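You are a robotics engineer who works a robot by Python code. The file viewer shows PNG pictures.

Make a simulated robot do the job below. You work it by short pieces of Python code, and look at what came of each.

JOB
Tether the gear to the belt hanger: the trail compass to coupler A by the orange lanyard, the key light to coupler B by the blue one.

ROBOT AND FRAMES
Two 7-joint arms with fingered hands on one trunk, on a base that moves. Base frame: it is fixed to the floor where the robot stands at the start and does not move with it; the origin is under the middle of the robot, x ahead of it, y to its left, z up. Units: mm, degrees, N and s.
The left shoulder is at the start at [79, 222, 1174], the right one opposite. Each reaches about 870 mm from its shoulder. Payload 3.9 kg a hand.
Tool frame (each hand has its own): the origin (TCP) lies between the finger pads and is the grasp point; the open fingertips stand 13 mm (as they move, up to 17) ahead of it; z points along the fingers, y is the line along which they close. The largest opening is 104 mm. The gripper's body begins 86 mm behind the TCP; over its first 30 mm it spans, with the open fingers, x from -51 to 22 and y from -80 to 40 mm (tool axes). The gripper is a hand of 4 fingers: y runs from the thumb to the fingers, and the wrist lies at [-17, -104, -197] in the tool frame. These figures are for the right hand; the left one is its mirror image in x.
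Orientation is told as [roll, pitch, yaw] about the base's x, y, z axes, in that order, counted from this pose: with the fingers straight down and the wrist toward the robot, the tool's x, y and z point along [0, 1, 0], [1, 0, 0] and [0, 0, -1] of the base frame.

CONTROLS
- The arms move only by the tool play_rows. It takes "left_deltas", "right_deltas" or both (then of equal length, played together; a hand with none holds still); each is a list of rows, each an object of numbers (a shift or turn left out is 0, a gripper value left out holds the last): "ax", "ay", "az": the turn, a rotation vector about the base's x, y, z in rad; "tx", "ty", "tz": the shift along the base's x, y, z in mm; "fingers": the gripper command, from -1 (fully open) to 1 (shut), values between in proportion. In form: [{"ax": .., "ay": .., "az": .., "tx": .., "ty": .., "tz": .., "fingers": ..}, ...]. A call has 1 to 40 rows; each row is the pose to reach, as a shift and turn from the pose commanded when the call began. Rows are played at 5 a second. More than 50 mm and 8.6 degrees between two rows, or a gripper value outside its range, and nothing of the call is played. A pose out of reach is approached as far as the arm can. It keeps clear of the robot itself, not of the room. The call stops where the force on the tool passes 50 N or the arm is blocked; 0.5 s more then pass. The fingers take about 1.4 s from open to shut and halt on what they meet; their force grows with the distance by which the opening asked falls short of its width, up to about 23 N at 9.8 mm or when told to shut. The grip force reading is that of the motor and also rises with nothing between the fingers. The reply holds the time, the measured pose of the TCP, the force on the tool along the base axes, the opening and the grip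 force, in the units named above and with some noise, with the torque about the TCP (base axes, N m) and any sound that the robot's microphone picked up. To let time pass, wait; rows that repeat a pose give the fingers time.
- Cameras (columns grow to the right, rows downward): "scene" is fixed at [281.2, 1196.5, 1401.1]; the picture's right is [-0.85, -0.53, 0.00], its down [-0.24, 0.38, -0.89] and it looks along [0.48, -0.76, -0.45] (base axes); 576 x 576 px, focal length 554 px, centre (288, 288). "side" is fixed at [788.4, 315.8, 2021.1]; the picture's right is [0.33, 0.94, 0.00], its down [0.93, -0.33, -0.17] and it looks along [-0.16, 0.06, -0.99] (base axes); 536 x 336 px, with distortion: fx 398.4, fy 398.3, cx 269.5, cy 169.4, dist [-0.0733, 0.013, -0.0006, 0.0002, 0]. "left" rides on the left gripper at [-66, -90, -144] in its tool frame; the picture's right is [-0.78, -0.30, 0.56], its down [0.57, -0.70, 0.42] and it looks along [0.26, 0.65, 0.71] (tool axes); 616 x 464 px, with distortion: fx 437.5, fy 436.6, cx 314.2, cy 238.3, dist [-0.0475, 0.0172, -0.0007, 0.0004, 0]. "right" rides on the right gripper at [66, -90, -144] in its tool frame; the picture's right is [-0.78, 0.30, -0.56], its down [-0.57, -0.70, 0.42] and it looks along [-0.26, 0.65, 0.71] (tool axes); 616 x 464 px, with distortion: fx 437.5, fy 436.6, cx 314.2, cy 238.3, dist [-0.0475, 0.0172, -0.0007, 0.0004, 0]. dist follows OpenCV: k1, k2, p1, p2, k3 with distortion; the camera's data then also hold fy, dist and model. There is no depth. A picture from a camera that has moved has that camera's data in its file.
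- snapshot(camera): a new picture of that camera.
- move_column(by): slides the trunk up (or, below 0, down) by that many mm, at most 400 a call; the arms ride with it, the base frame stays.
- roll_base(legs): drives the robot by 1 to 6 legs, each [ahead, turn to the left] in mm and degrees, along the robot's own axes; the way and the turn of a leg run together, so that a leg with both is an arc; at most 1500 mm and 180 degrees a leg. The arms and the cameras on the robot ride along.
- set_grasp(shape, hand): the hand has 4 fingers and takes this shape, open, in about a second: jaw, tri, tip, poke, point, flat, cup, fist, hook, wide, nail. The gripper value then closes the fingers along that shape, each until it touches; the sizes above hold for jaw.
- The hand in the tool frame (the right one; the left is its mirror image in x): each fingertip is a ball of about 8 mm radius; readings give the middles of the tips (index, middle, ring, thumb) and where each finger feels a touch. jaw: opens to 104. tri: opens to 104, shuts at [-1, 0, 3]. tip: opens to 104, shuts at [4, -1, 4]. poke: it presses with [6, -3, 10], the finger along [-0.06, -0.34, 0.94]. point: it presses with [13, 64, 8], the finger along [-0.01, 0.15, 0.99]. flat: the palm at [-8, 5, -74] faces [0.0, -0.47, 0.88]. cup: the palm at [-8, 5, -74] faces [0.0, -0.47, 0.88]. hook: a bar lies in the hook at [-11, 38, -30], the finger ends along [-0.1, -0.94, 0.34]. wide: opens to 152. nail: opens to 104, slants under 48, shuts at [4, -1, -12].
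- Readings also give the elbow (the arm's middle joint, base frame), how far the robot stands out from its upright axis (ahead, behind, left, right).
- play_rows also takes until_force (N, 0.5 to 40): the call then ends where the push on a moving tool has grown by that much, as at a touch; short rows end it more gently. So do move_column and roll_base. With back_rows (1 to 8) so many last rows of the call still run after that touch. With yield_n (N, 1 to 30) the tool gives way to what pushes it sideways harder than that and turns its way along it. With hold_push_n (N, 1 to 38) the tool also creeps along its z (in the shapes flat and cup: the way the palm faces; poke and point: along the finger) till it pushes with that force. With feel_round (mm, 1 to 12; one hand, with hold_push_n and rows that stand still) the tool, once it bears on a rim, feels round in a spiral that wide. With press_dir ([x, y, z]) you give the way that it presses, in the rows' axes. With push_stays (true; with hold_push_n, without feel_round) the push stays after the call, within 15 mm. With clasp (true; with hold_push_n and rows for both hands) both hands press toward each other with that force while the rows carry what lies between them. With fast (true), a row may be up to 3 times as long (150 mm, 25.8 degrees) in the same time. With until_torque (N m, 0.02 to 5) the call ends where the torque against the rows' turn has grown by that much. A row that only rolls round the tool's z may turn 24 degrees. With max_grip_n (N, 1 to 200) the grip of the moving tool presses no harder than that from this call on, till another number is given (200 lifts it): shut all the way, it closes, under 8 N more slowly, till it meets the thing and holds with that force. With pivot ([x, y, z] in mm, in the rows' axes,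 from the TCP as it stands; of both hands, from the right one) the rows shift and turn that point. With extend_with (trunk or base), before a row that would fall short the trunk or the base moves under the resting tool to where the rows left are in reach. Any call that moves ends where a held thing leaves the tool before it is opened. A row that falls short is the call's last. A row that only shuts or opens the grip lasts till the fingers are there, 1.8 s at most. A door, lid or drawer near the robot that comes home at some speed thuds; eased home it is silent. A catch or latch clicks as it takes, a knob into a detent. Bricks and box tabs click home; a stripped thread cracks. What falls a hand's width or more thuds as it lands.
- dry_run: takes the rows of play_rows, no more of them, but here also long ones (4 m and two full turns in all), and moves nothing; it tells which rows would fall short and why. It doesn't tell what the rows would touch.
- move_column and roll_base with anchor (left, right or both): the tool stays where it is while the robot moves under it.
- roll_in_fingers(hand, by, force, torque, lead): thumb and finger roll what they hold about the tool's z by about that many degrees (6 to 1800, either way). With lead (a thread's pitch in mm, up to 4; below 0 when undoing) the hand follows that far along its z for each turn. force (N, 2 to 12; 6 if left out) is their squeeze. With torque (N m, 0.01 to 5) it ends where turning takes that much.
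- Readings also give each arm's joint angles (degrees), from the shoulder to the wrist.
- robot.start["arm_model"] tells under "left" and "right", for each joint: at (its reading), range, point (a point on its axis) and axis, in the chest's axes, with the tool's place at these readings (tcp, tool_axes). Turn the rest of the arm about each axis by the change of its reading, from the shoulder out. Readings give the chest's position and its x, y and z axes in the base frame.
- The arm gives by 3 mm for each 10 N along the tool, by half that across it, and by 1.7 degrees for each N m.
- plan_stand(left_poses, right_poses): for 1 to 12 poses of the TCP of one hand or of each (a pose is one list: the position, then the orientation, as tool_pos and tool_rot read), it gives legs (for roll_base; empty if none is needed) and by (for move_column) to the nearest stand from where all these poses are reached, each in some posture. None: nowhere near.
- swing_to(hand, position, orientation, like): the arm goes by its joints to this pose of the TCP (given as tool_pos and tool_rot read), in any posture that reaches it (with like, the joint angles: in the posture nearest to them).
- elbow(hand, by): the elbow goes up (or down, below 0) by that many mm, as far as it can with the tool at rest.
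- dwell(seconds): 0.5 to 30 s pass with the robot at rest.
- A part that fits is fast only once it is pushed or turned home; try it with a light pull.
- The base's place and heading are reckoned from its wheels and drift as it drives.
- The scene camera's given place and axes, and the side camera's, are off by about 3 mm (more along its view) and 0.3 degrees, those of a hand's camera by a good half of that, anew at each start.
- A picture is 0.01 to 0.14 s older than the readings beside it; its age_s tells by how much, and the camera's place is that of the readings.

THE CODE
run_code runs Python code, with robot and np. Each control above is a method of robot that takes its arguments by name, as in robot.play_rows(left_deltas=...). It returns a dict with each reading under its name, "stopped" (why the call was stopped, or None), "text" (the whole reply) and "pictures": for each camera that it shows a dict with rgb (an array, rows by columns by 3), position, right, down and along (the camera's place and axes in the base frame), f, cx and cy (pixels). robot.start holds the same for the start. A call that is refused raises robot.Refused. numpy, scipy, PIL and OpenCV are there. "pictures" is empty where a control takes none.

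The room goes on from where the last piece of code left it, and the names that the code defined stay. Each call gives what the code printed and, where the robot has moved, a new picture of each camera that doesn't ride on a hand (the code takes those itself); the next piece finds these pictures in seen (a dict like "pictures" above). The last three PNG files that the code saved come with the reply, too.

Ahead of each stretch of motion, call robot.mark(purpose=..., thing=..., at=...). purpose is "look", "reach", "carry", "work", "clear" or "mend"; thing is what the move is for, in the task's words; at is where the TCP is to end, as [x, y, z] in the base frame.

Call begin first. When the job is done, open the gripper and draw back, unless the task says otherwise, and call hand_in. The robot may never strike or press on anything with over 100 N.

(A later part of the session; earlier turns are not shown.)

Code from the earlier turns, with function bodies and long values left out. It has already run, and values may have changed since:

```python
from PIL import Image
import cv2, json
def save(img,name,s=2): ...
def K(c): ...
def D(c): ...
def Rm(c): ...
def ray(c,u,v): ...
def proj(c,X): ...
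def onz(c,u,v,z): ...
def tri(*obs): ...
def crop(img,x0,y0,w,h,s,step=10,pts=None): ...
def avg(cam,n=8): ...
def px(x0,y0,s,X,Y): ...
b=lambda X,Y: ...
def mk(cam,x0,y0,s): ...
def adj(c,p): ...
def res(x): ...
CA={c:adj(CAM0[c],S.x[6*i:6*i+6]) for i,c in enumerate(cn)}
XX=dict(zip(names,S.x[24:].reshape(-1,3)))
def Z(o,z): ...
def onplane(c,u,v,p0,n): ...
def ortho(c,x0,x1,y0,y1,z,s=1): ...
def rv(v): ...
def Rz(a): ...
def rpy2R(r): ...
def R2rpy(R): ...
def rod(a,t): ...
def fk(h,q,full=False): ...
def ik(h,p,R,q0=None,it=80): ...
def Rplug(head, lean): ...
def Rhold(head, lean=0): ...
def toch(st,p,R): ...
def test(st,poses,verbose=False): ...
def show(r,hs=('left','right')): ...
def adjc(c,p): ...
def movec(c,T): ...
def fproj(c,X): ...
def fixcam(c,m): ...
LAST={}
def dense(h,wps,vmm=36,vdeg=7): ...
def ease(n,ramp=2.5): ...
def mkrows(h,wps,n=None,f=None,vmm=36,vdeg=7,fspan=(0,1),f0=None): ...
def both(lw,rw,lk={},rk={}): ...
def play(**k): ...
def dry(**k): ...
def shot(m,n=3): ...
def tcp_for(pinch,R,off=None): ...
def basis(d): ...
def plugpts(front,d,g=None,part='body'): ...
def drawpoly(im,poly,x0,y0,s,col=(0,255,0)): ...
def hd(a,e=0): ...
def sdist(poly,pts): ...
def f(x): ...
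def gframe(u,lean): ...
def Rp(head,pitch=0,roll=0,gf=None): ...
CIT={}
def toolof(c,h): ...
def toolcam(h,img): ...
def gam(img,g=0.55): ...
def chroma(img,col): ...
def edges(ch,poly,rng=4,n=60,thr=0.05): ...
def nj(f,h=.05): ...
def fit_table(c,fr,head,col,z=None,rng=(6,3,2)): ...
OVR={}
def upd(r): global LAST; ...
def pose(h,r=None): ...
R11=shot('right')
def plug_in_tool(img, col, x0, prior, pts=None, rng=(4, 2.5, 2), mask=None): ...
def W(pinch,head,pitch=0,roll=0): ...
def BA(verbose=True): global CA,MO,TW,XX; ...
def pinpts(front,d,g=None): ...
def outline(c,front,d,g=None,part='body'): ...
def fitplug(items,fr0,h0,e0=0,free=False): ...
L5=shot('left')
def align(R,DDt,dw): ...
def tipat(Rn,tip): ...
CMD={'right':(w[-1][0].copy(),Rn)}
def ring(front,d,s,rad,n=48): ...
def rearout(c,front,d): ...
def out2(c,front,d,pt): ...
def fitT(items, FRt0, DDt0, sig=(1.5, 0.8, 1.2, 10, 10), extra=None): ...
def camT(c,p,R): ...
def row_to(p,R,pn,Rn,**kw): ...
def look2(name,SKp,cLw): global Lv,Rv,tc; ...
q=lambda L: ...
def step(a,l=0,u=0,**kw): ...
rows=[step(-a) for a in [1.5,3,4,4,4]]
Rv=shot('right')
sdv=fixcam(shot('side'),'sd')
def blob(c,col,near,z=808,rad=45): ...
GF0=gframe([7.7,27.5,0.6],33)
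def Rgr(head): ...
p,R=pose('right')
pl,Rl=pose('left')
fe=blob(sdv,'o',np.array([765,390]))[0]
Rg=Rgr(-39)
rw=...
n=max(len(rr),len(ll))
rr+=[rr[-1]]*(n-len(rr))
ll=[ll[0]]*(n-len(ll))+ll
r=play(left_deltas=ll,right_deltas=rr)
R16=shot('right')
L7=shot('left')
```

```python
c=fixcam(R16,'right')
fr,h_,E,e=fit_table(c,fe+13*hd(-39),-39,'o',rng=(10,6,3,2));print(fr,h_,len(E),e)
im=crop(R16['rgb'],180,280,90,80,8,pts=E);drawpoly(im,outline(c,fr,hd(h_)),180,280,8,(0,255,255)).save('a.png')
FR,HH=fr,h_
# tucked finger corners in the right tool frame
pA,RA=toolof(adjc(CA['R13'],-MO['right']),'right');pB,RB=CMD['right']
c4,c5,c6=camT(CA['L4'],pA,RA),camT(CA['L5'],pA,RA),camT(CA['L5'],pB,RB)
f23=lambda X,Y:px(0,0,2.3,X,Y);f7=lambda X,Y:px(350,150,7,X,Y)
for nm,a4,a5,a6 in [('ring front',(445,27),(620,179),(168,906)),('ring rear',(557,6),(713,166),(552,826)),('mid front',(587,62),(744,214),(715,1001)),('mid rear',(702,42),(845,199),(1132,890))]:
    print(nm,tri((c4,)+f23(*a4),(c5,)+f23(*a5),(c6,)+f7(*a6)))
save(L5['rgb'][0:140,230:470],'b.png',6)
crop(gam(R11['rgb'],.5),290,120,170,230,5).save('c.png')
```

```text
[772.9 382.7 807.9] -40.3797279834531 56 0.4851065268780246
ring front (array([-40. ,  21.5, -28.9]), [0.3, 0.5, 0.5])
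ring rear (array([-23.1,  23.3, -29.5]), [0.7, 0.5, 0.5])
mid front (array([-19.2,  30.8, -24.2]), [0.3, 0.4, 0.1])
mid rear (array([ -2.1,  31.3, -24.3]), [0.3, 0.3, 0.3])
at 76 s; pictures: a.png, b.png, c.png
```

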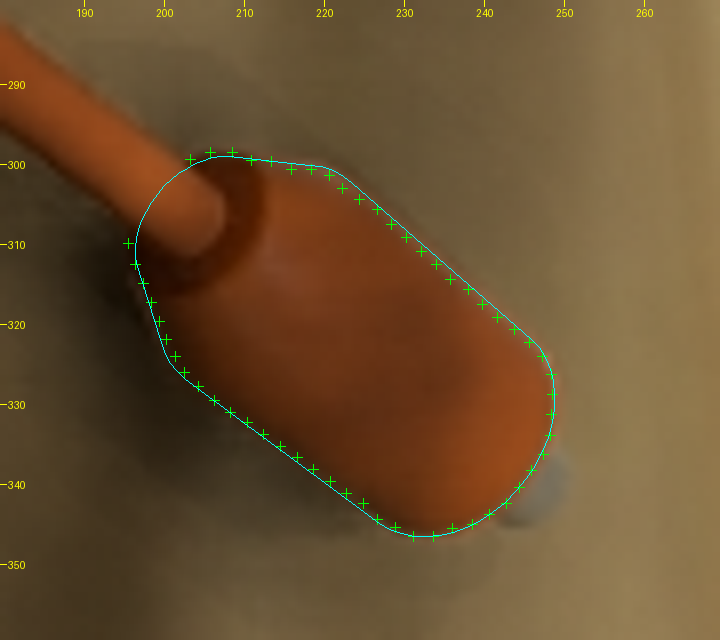

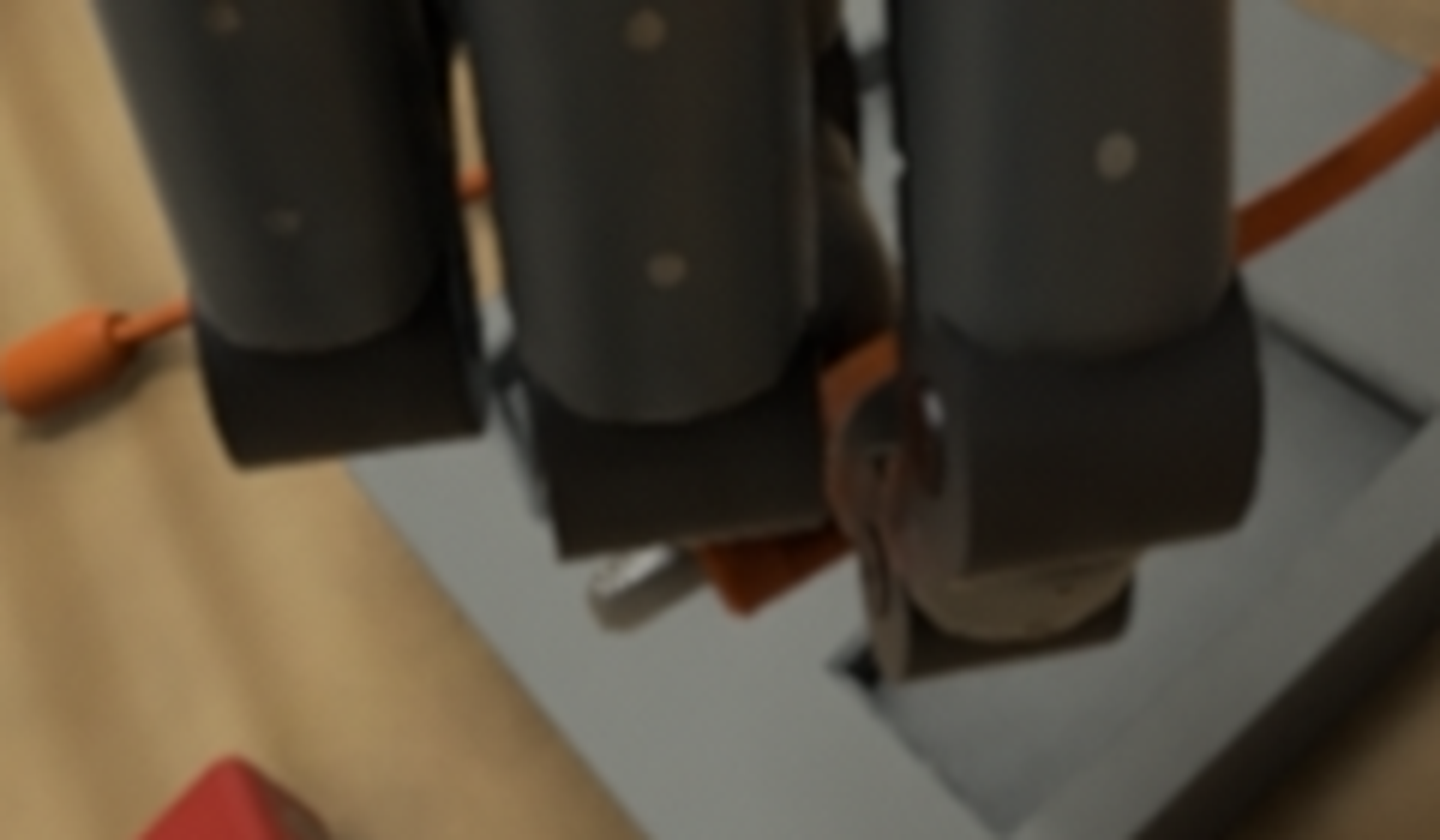

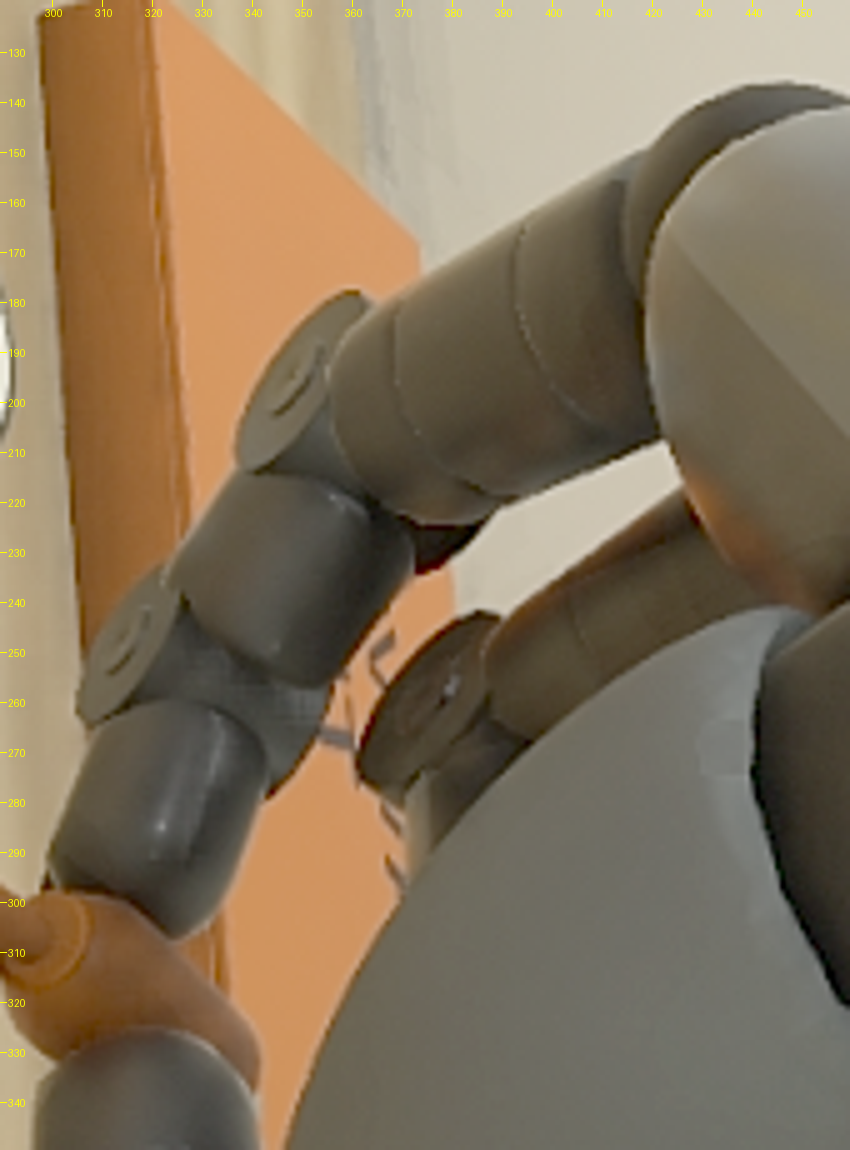

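```python
th=np.linspace(0,2*np.pi,24,endpoint=False)
def cyl(x0,x1,y,z,r): return np.concatenate([np.c_[np.full(24,x),y+r*np.cos(th),z+r*np.sin(th)] for x in np.linspace(x0,x1,5)])
HP={'midPIP':cyl(-19.3,-2,24,-30.5,9.7),'midDIP':cyl(-19,-3,0,-36,9),'ringPIP':cyl(-40,-23,15.3,-35.5,9.7),'ringDIP':cyl(-39,-22,-7,-43,9),'idxDIP':cyl(0,17,29,-20,9),'thIP':cyl(-10,11,-37,-21,11),
    'knuck':cyl(-45,-25,27,-80,11)}
def clear(Rw,FRt):
    o={}
    for k,P in HP.items():
        Q=(P-FRt)@Rw.T;a=-Q[:,0];u=Q[:,2]-30.5
        o[k]=round(float(np.where((a>0)&(u>0),np.hypot(a,u),np.maximum(a,u)).min()),1)
    return o
for lean in [20,26,32,38,44]:
    for roll in [0,10,20]:
        gf=gframe([7.7,27.5,.6],lean);Rw=Rp(0,0,roll,gf);F=np.array([4.5,-2,-9.5])+14*gf[:,0]
        print(lean,roll,clear(Rw,F),'cam',(Rw@(CIT['right'][0]-F)).round(0))
```

```text
20 0 {'midPIP': -8.9, 'midDIP': -2.1, 'ringPIP': -3.9, 'ringDIP': 0.8, 'idxDIP': 2.2, 'thIP': 8.9, 'knuck': 38.4} cam [-139.  -71.   94.]
20 10 {'midPIP': -6.4, 'midDIP': -2.1, 'ringPIP': -3.2, 'ringDIP': -1.0, 'idxDIP': 2.2, 'thIP': 8.9, 'knuck': 40.2} cam [-139.  -86.   80.]
20 20 {'midPIP': -5.1, 'midDIP': -2.1, 'ringPIP': -3.5, 'ringDIP': -4.4, 'idxDIP': 2.2, 'thIP': 8.9, 'knuck': 39.7} cam [-139.  -99.   64.]
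26 0 {'midPIP': -6.5, 'midDIP': 0.8, 'ringPIP': -1.7, 'ringDIP': 3.9, 'idxDIP': 3.2, 'thIP': 9.2, 'knuck': 40.4} cam [-148.  -71.   80.]
26 10 {'midPIP': -4.1, 'midDIP': 0.8, 'ringPIP': -1.0, 'ringDIP': 0.8, 'idxDIP': 3.2, 'thIP': 9.2, 'knuck': 42.2} cam [-148.  -84.   67.]
26 20 {'midPIP': -3.0, 'midDIP': 0.8, 'ringPIP': -1.5, 'ringDIP': -2.3, 'idxDIP': 3.2, 'thIP': 9.2, 'knuck': 41.7} cam [-148.  -94.   51.]
32 0 {'midPIP': -4.3, 'midDIP': 3.8, 'ringPIP': 0.2, 'ringDIP': 6.4, 'idxDIP': 4.2, 'thIP': 9.6, 'knuck': 42.8} cam [-156.  -71.   65.]
32 10 {'midPIP': -2.1, 'midDIP': 3.8, 'ringPIP': 0.9, 'ringDIP': 3.9, 'idxDIP': 4.2, 'thIP': 9.6, 'knuck': 44.5} cam [-156.  -81.   52.]
32 20 {'midPIP': -1.1, 'midDIP': 3.8, 'ringPIP': 0.2, 'ringDIP': 0.2, 'idxDIP': 4.2, 'thIP': 9.6, 'knuck': 44.1} cam [-156.  -89.   37.]
38 0 {'midPIP': -1.8, 'midDIP': 6.8, 'ringPIP': 2.0, 'ringDIP': 9.6, 'idxDIP': 5.2, 'thIP': 10.0, 'knuck': 45.6} cam [-162.  -71.   50.]
38 10 {'midPIP': -0.4, 'midDIP': 6.8, 'ringPIP': 2.6, 'ringDIP': 7.0, 'idxDIP': 5.2, 'thIP': 10.0, 'knuck': 47.2} cam [-162.  -79.   37.]
38 20 {'midPIP': 0.6, 'midDIP': 6.8, 'ringPIP': 2.3, 'ringDIP': 2.9, 'idxDIP': 5.2, 'thIP': 10.0, 'knuck': 46.9} cam [-162.  -84.   23.]
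44 0 {'midPIP': 1.0, 'midDIP': 9.9, 'ringPIP': 5.0, 'ringDIP': 12.7, 'idxDIP': 6.4, 'thIP': 10.4, 'knuck': 48.6} cam [-167.  -71.   34.]
44 10 {'midPIP': 2.1, 'midDIP': 9.9, 'ringPIP': 5.7, 'ringDIP': 10.3, 'idxDIP': 6.4, 'thIP': 10.4, 'knuck': 50.2} cam [-167.  -76.   21.]
44 20 {'midPIP': 3.1, 'midDIP': 9.9, 'ringPIP': 5.5, 'ringDIP': 6.5, 'idxDIP': 6.4, 'thIP': 10.4, 'knuck': 49.9} cam [-167.  -78.    8.]
at 76 s; pictures: none, as the robot has not moved
```

```python
DD=hd(HH);pc=FR-15.5*DD
GF0=gframe([7.7,27.5,0.6],32)
def Rgr(head): return Rp(head,0,-2.3,GF0)
Rg=Rgr(HH)
OVR['right']=toolof(R16,'right');print(OVR['right'][0],LAST['right_tool_pos'])
pl,Rl=pose('left')
lw=[(pl+[-2,2,45],Rl),([815,800,960],Rhold(8,3)),([790,890,1000],Rhold(20,0))]
ll=[dict(fingers=-0.35)]+mkrows('left',lw,f=-0.35,vmm=30)
rr=mkrows('right',[(tcp_for([pc[0],pc[1],832],Rg),Rg),(tcp_for([pc[0],pc[1],816],Rg),Rg)],n=7,f=0.60)
rr=[dict(tz=0.)]*(len(ll)-len(rr))+rr
robot.mark(purpose='reach',thing='orange lanyard',at=tcp_for([pc[0],pc[1],810],Rg).round(0).tolist())
r=play(left_deltas=ll,right_deltas=rr)
R17=shot('right');tips=np.array(r['right_fingertips'])
c=fixcam(R17,'right');fr,h_,E,e=fit_table(c,FR,HH,'o',rng=(5,3,2));p,R=toolof(R17,'right')
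U=np.cross([0,0,1],hd(h_))
print(fr,h_,e,'tips rel plug front (along,left,up)',[np.round([(p+R@t-fr)@hd(h_),(p+R@t-fr)@U,(p+R@t-fr)[2]],1) for t in tips[[0,3]]])
im=crop(gam(R17['rgb']),240,250,130,150,7,pts=fproj(toolcam('right',R17['rgb']),tips[[0,3]]));drawpoly(im,outline(c,fr,hd(h_)),240,250,7,(0,255,255)).save('a.png')
L8=shot('left');save(L8['rgb'],'b.png',2)
```

```text
[771.2 384.6 844.9] [770.8, 383.7, 844.3]
t 79.6 stopped None base [303.9, 567.9, -0.2] chest [309.3, 568.9, 1291.8]
left [789.6, 891.2, 1001.2] [0.3, -0.2, -69.8] F [0.1, 0.1, -0.5] M [0.01, 0.0, -0.03] gap 69.6 g 0.1 
   tips [[-10.9, 43.0, 3.9], [11.0, 43.3, 4.0], [32.6, 43.1, -0.7], [-0.4, -44.3, 1.7]] q [4.3, 48.1, 6.3, 112.9, 82.2, -89.7, -48.3]
right [771.6, 384.4, 806.1] [-32.8, -7.1, 37.6] F [-0.3, 0.7, 0.0] M [0.02, -0.01, -0.01] gap 21.2 g 0.1 
   tips [[8.4, 17.2, -11.9], [-10.7, -4.3, -46.2], [-30.1, -7.0, -53.9], [0.8, -20.1, -13.2]] q [-11.8, 36.2, -42.4, 106.1, -34.2, -37.7, 28.3]
  >> left joints allow a turn about the tool's z of: [150.0, -160.0] | right joints allow a turn about the tool's z of: [90.0, -270.0]
[770.9 382.5 807.9] -40.508110488257515 0.3802117356067929 tips rel plug front (along,left,up) [array([-11.4,  20.9,   7.4]), array([-13.6, -17.1,   7.8])]
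at 80 s; pictures: scene, side, a.png, b.png
```

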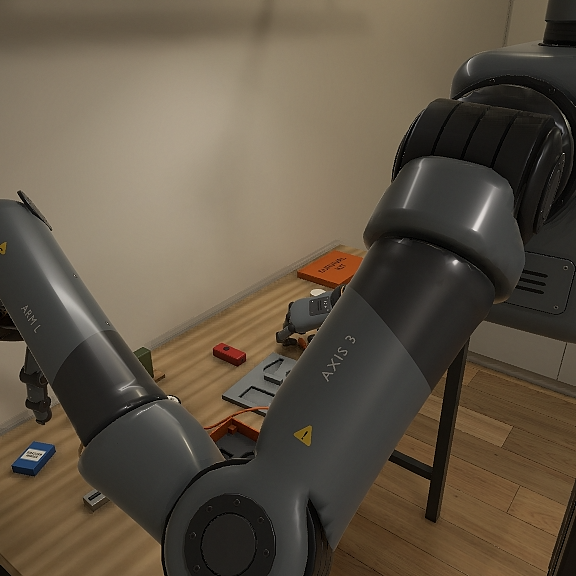

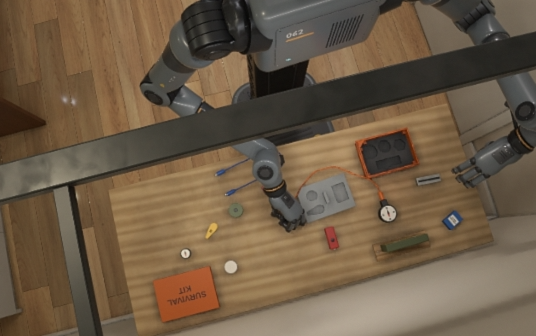

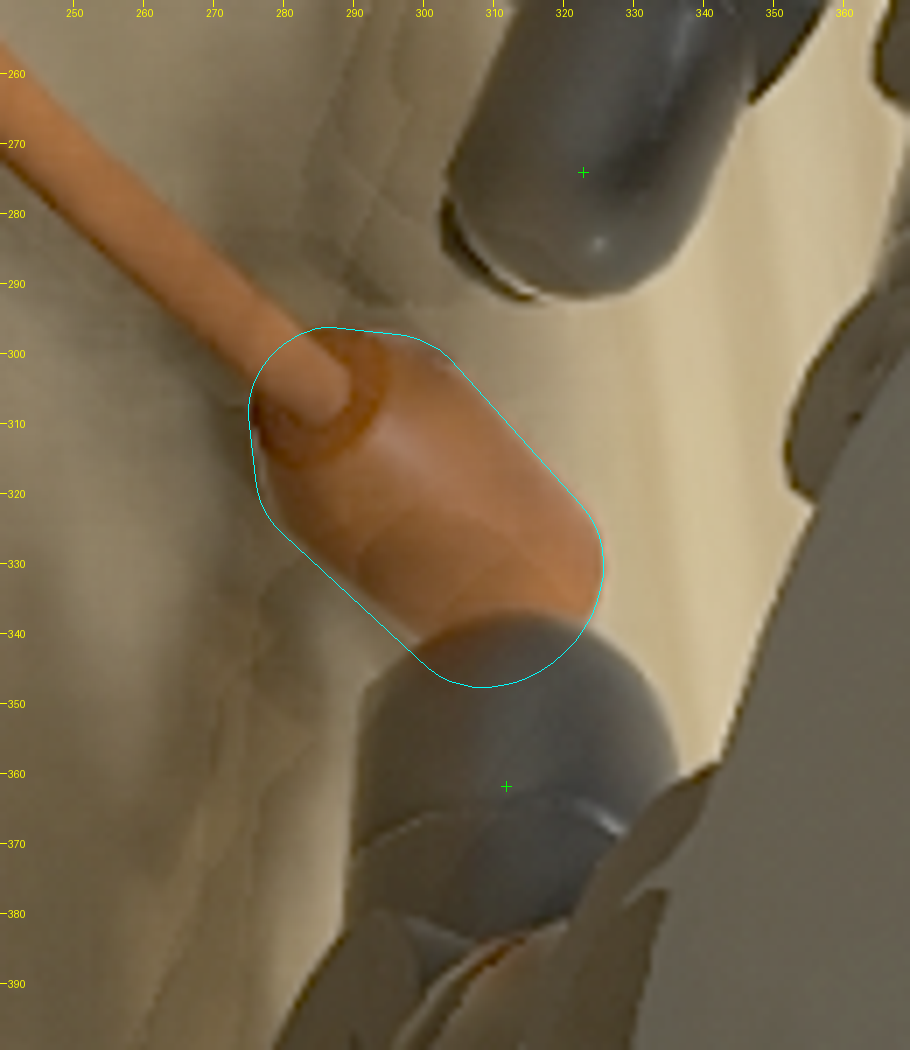

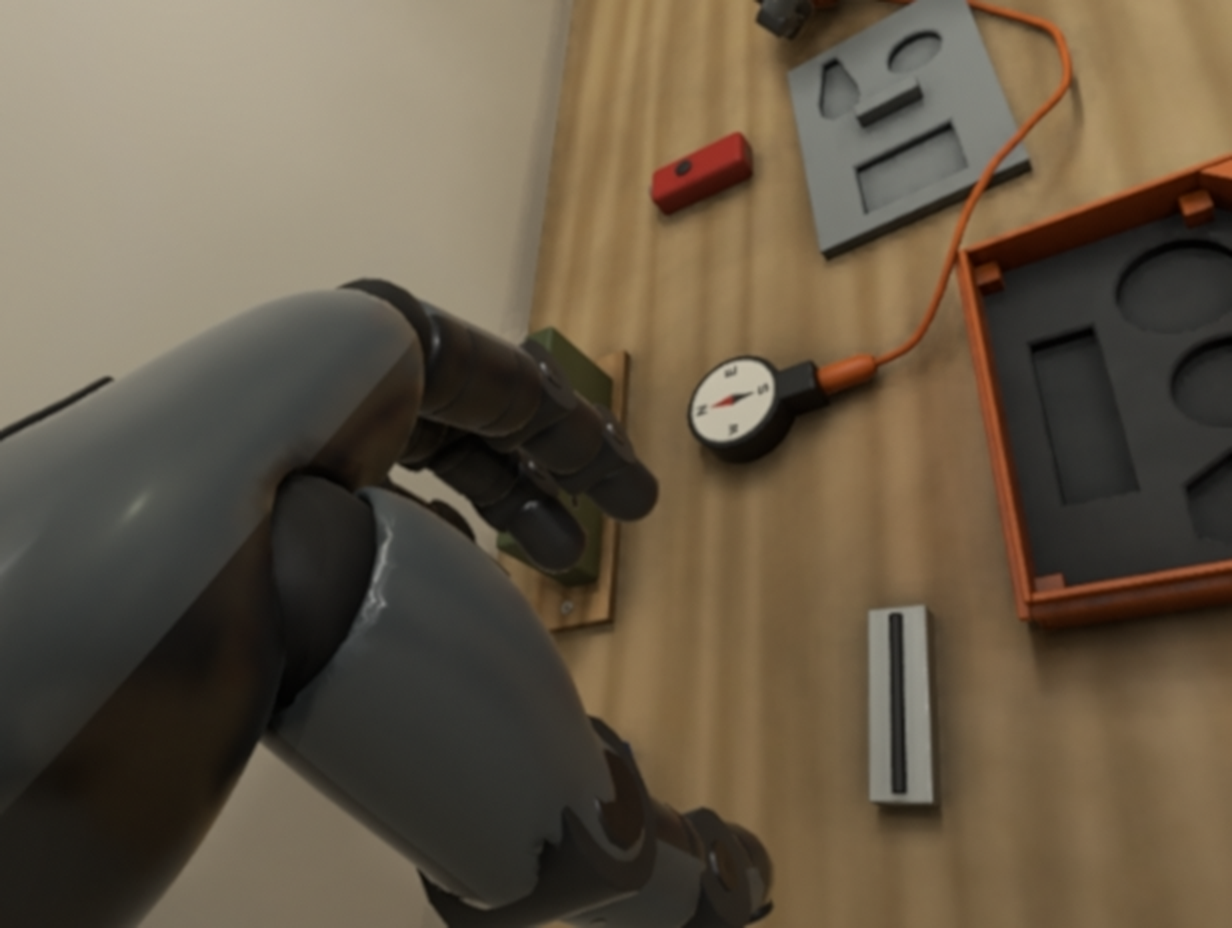

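```python
D_=hd(HH);U=np.cross([0,0,1],D_)
sh=-1.6*D_-1.0*U
rows=[dict(tx=float(sh[0]*min(1,i/2)),ty=float(sh[1]*min(1,i/2)),tz=-1.4*i) for i in range(1,9)]
r=play(right_deltas=rows,until_force=2.5)
R18=shot('right');tips=np.array(r['right_fingertips'])
def tablefit(img,col,FRg,head,r,rng=(6,3,2)):
    # plug fitted with the table plane 9.1 mm under the index tip, in the frame of the reported tool pose
    p,R=pose('right');tips=np.array(r['right_fingertips']);zt=(p+R@tips[0])[2]-9.1
    c=toolcam('right',img);c=dict(c);c['position']=p+R@c['position']
    for k in['right','down','along']: c[k]=R@c[k]
    fr,h_,E,e=fit_table(c,FRg,head,col,z=zt+6.45,rng=rng);U=np.cross([0,0,1],hd(h_))
    print('table',round(zt,1),fr,round(h_,1),round(e,2),'tips rel plug front (along,left,up)',[np.round([(p+R@t-fr)@hd(h_),(p+R@t-fr)@U,(p+R@t-fr)[2]],1) for t in tips[[0,3]]])
    im=crop(gam(img),255,250,120,140,7,pts=E);drawpoly(im,outline(c,fr,hd(h_)),255,250,7,(0,255,255)).save('a.png')
    return fr,h_
fr,h_=tablefit(R18['rgb'],'o',FR,HH,r)
```

```text
t 81.4 stopped stopped in row 6 (right hand): the force on the tool changed by as much as was asked; the commanded pose now lies on the row's line, as far along as the tool got base [303.9, 567.9, -0.2] chest [309.2, 569.0, 1291.5]
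right [768.2, 385.1, 803.1] [-32.6, -7.2, 37.6] F [0.5, -0.4, 0.4] M [0.01, 0.0, 0.01] gap 22.1 g 0.0 
   tips [[8.4, 17.2, -11.9], [-10.7, -4.3, -46.2], [-30.1, -7.0, -53.9], [0.8, -20.1, -13.2]] q [-11.6, 36.3, -42.9, 105.2, -35.3, -37.2, 29.9]
  >> right_touch: [[12.9, 11.5, -5.7], -, -, -] | right joints allow a turn about the tool's z of: [90.0, -270.0] | stopped in row 6 (right hand): the force on the tool changed by as much as was asked; the commanded pose now lies on the row's line, as far along as the tool got
table 801.6 [773.1 381.5 808.1] -39.8 0.68 tips rel plug front (along,left,up) [array([-15.6,  18.6,   2.6]), array([-18.3, -19.4,   3.1])]
at 81 s; pictures: scene, side, a.png
```

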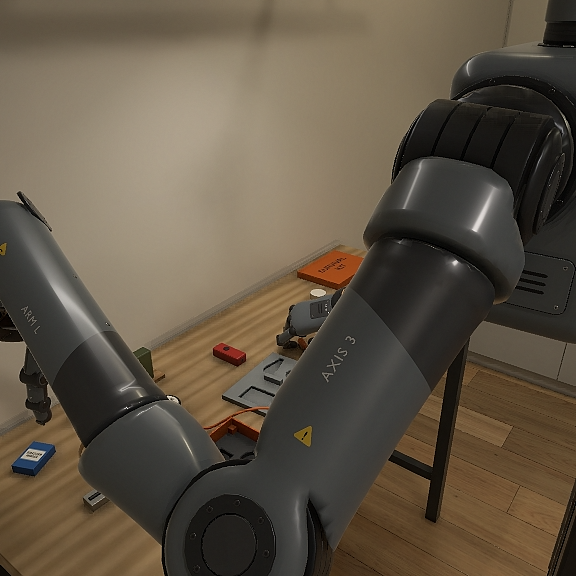

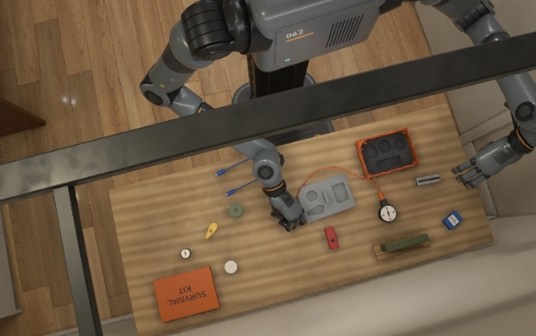

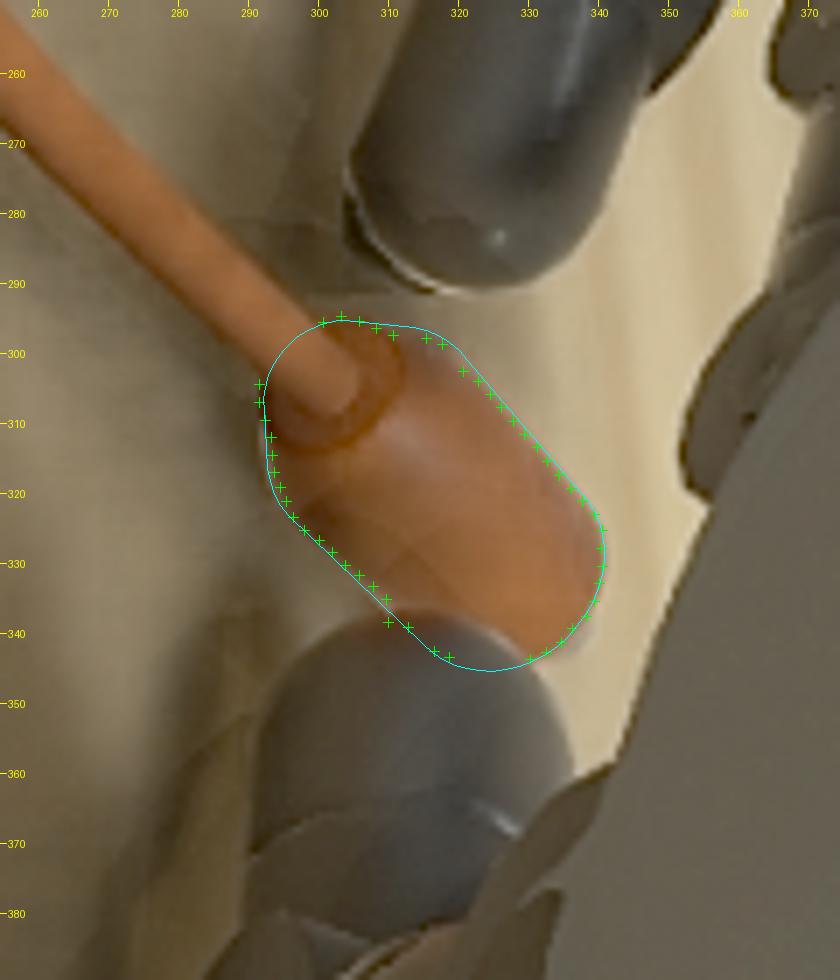

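```python
r=play(right_deltas=[dict(tz=0.),dict(fingers=1.0),dict(fingers=1.0)],hold_push_n=4,press_dir=[0,0,-1],max_grip_n=8)
p,R=pose('right');GF=R.T@Rz(h_);tips=np.array(r['right_fingertips']);print((R@tips.T).T+p)
R19=shot('right')
robot.mark(purpose='carry',thing='orange lanyard',at=(p+[-6,8,35]).round(0).tolist())
r=play(right_deltas=[dict(tz=3.),dict(tz=9.),dict(tz=17.,tx=-1.,ty=1.),dict(tz=26.,tx=-3.,ty=4.),dict(tz=35.,tx=-6.,ty=8.)])
R20=shot('right')
Image.fromarray(np.hstack([np.array(crop(gam(x['rgb']),270,280,90,80,10)) for x in (R19,R20)])).save('a.png')
```

```text
t 83.3 stopped None base [303.9, 567.9, -0.2] chest [309.0, 569.2, 1291.5]
right [767.4, 385.1, 801.8] [-32.7, -7.3, 37.5] F [0.7, 0.7, 3.5] M [0.06, 0.03, -0.06] gap 8.8 g 7.9 
   tips [[8.0, 10.0, -12.2], [-10.5, -4.4, -51.4], [-30.0, -6.6, -59.2], [0.9, -13.8, -13.8]] q [-11.7, 36.2, -42.9, 105.1, -35.6, -37.1, 30.0]
  >> left_mean force: [0.1, -0.09, 0.15] | right_mean force: [0.61, 0.55, 2.85] | right_touch: [[8.5, 4.0, -6.8], -, -, [3.0, -7.9, -10.6]] | right joints allow a turn about the tool's z of: [90.0, -270.0]
[[766.6 401.2 809. ]
 [747.5 393.7 849.8]
 [751.4 381.4 866.5]
 [750.4 382.4 811.1]]
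t 84.8 stopped None base [303.9, 567.9, -0.2] chest [309.2, 569.1, 1291.5]
right [761.4, 394.1, 835.3] [-32.6, -7.4, 37.6] F [-0.8, -0.6, -0.1] M [-0.01, 0.01, 0.02] gap 7.9 g 3.6 
   tips [[8.3, 9.1, -11.8], [-11.7, -3.1, -54.2], [-30.2, -5.8, -61.5], [1.2, -15.3, -13.4]] q [-12.2, 38.5, -43.5, 112.8, -31.9, -42.6, 26.5]
  >> right_touch: [[6.4, 4.3, -10.3], -, -, [3.2, -8.0, -10.5]] | right joints allow a turn about the tool's z of: [90.0, -280.0]
at 85 s; pictures: scene, side, a.png
```

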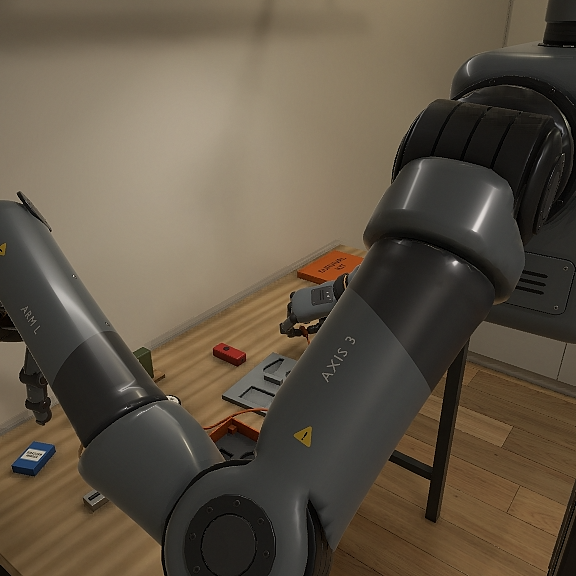

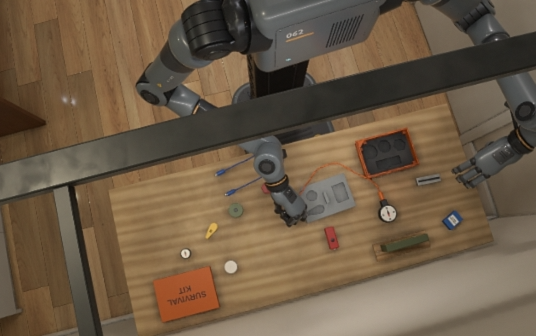

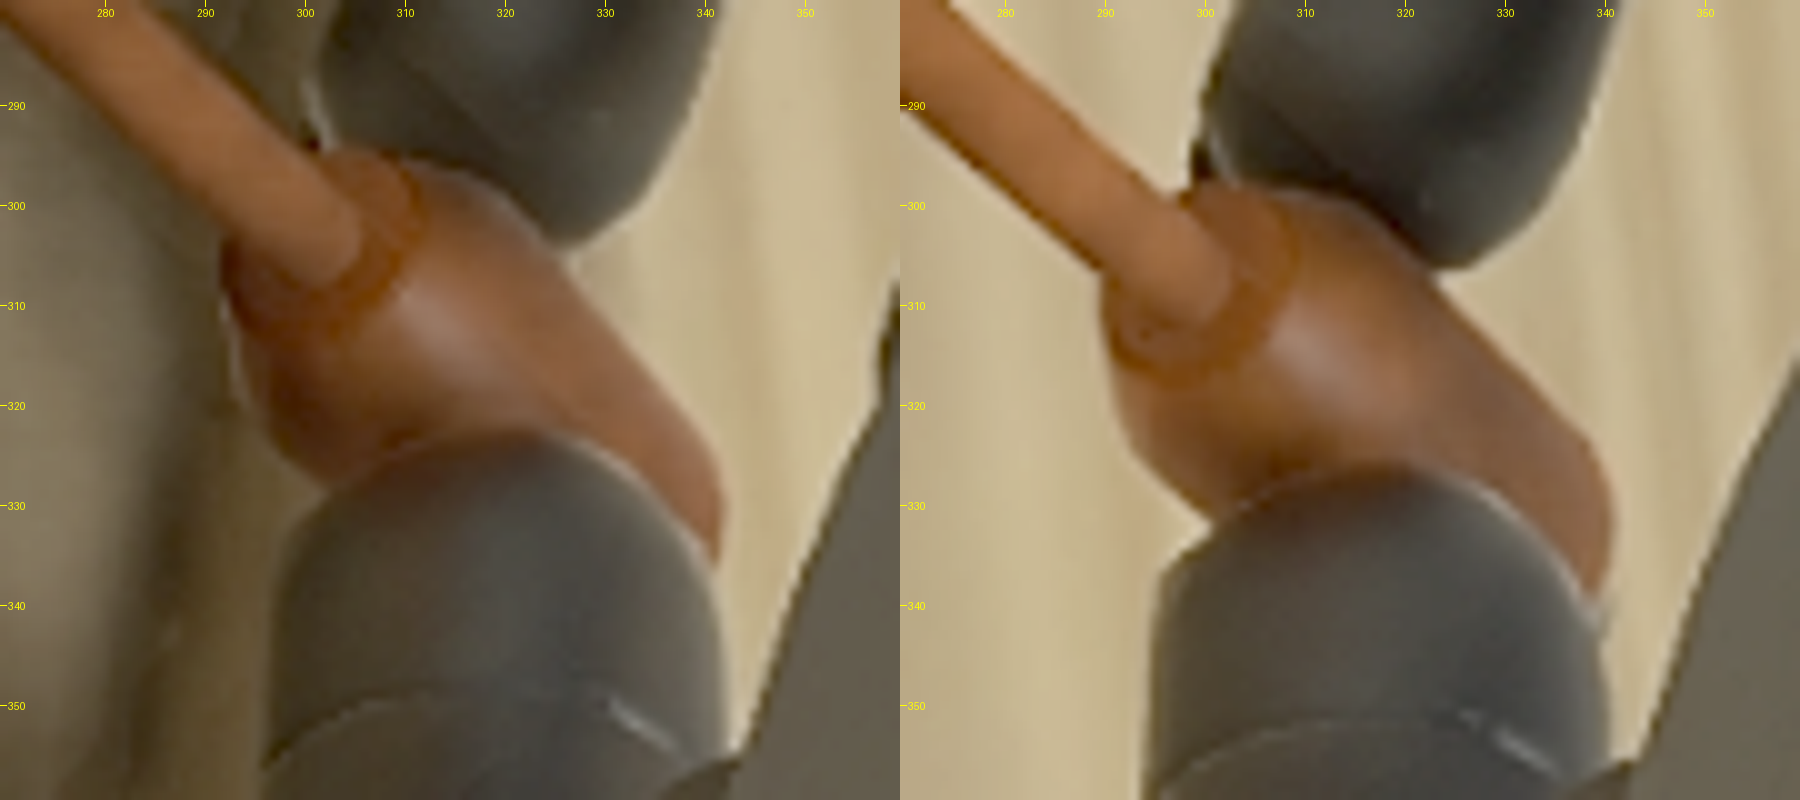

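```python
def autofit(img,col,FRt0,DDt0,r=None,sig=(2,1,1.5,10,10),name='a.png',rngs=(6,4,2.5),thr=0.12):
    tc=toolcam('right',img);ch=chroma(img,col);tips=np.array((r or LAST)['right_fingertips']);tcen=fproj(tc,tips[3])[0]
    fr,d=FRt0,DDt0
    for rg in rngs:
        E=edges(ch,outline(tc,fr,d),rg,n=80,thr=thr)
        rc=fproj(tc,fr-26*d)[0];ax=fproj(tc,fr)[0]-rc;ax/=np.linalg.norm(ax)
        keep=[(np.linalg.norm(e-tcen)>28.5) and not((e-rc)@ax<0 and abs(np.cross(ax,e-rc))<8.5) for e in E];E=E[keep]
        fr,d=fitT([(tc,'body',E)],FRt0,DDt0,sig=sig)
    im=crop(gam(img),265,280,100,85,11,pts=E)
    for pt in['body','pin','rear']: drawpoly(im,out2(tc,fr,d,pt),265,280,11,(0,255,255))
    im.save(name);return fr,d
import warnings;warnings.filterwarnings('ignore')
DDt=GF[:,0].copy();FRt=np.array([4.6,-2.2,-9.8])+15.5*DDt
FRt,DDt=autofit(R20['rgb'],'o',FRt,DDt,sig=(1.5,.8,1.2,4,4))
print(FRt,DDt*100)
SK=XX['A'].copy();t=XX['A']-XX['B'];print(t,np.degrees(np.arctan2(-t[0],t[1])))
t=XX['plateFL']-XX['plateFR'];print(np.degrees(np.arctan2(-t[0],t[1])))
SH=-4.5;SD=hd(SH);SU=np.cross([0,0,1],SD)
def Rlean(head,lean,roll=0): return Rp(head,0,roll,gframe([7.7,27.5,.6],lean))
def WT(tip,head,lean,roll=0): R=Rlean(head,lean,roll);return (tipat(R,tip),R)
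rw=[WT([790,450,895],-33,40),WT([850,570,910],-18,44),WT([890,665,878],-8,42),WT(SK-26*SD-30*SU+[0,0,6],SH,40)]
rows=mkrows('right',rw,vmm=24,vdeg=5)
dry(right_deltas=rows)
print([ (w[0]+w[1]@CIT['right'][0]).round(0) for w in rw])
```

```text
change [-0.8 -0.1 -0.6 -3.9  3.1] abs yaw,pitch [-3.9  3.1] sd [1.  0.5 0.5 1.4 1. ] maxres 3.1
change [-0.9 -0.2 -0.4 -2.8  2.3] abs yaw,pitch [-2.8  2.3] sd [1.  0.5 0.5 1.2 1. ] maxres 2.8
change [-0.8 -0.1 -0.5 -3.2  2.6] abs yaw,pitch [-3.2  2.6] sd [1.  0.5 0.5 1.5 1.1] maxres 1.5
[-7.5  0.2 -1.8] [-84.2  17.1  51.2]
[ 4.9 59.5 -0. ] -4.731741724899035
-3.9509935146555892
{'right_deltas': 18} every row is in reach
right fingertips at the last pose, as now bent (base frame): [[880.0, 717.0, 841.0], [862.0, 700.0, 882.0], [870.0, 692.0, 899.0], [877.0, 692.0, 842.0]]
[array([606., 486., 936.]), array([661., 558., 939.]), array([707., 621., 913.]), array([725., 647., 885.])]
at 85 s; pictures: scene, side, a.png
```

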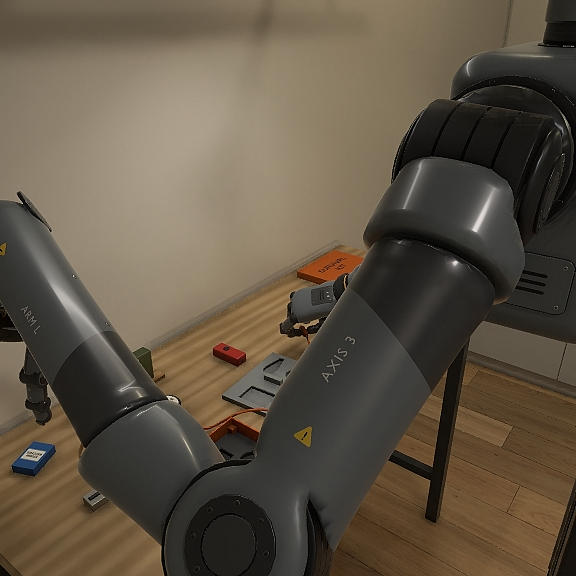

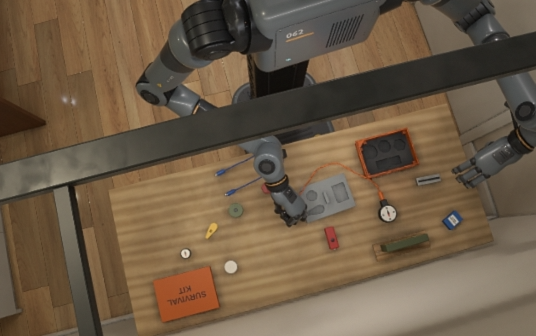

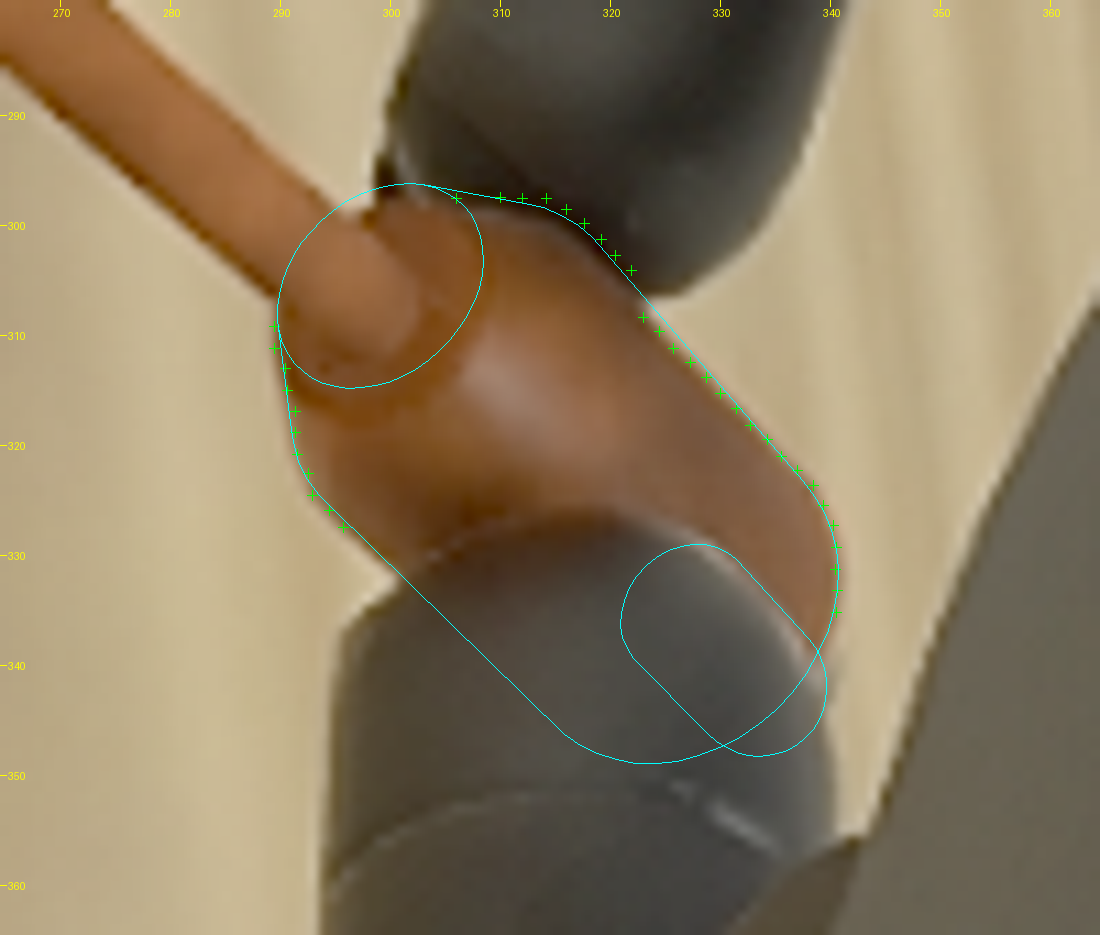

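```python
robot.mark(purpose='carry',thing='orange lanyard',at=rw[-1][0].round(0).tolist())
p0,R0_=pose('right')
r=play(right_deltas=rows,max_grip_n=14)
CMD['right']=rw[-1]
R21=shot('right');L9=shot('left')
c=fixcam(R21,'right')
crop(gam(R21['rgb'],.5),260,235,130,135,9,pts=fproj(c,[XX['A'],XX['B']])).save('a.png')
save(R21['rgb'],'b.png',2.3);save(L9['rgb'],'c.png',2.3)
```

```text
t 88.9 stopped None base [303.9, 567.9, -0.2] chest [309.4, 569.2, 1291.4]
right [890.6, 705.4, 835.2] [-39.8, -11.0, 74.2] F [0.4, -0.4, -0.2] M [-0.03, 0.02, -0.03] gap 5.8 g 6.3 
   tips [[8.3, 9.1, -11.8], [-11.3, -2.3, -57.4], [-29.8, -4.0, -64.4], [0.3, -13.6, -12.0]] q [27.3, 7.4, -61.6, 68.6, -21.5, -24.3, 11.4]
  >> right_touch: [[6.0, 3.4, -7.7], -, -, [3.7, -8.6, -10.8]] | right joints allow a turn about the tool's z of: [10.0, -110.0]
at 89 s; pictures: scene, side, a.png, b.png, c.png
```

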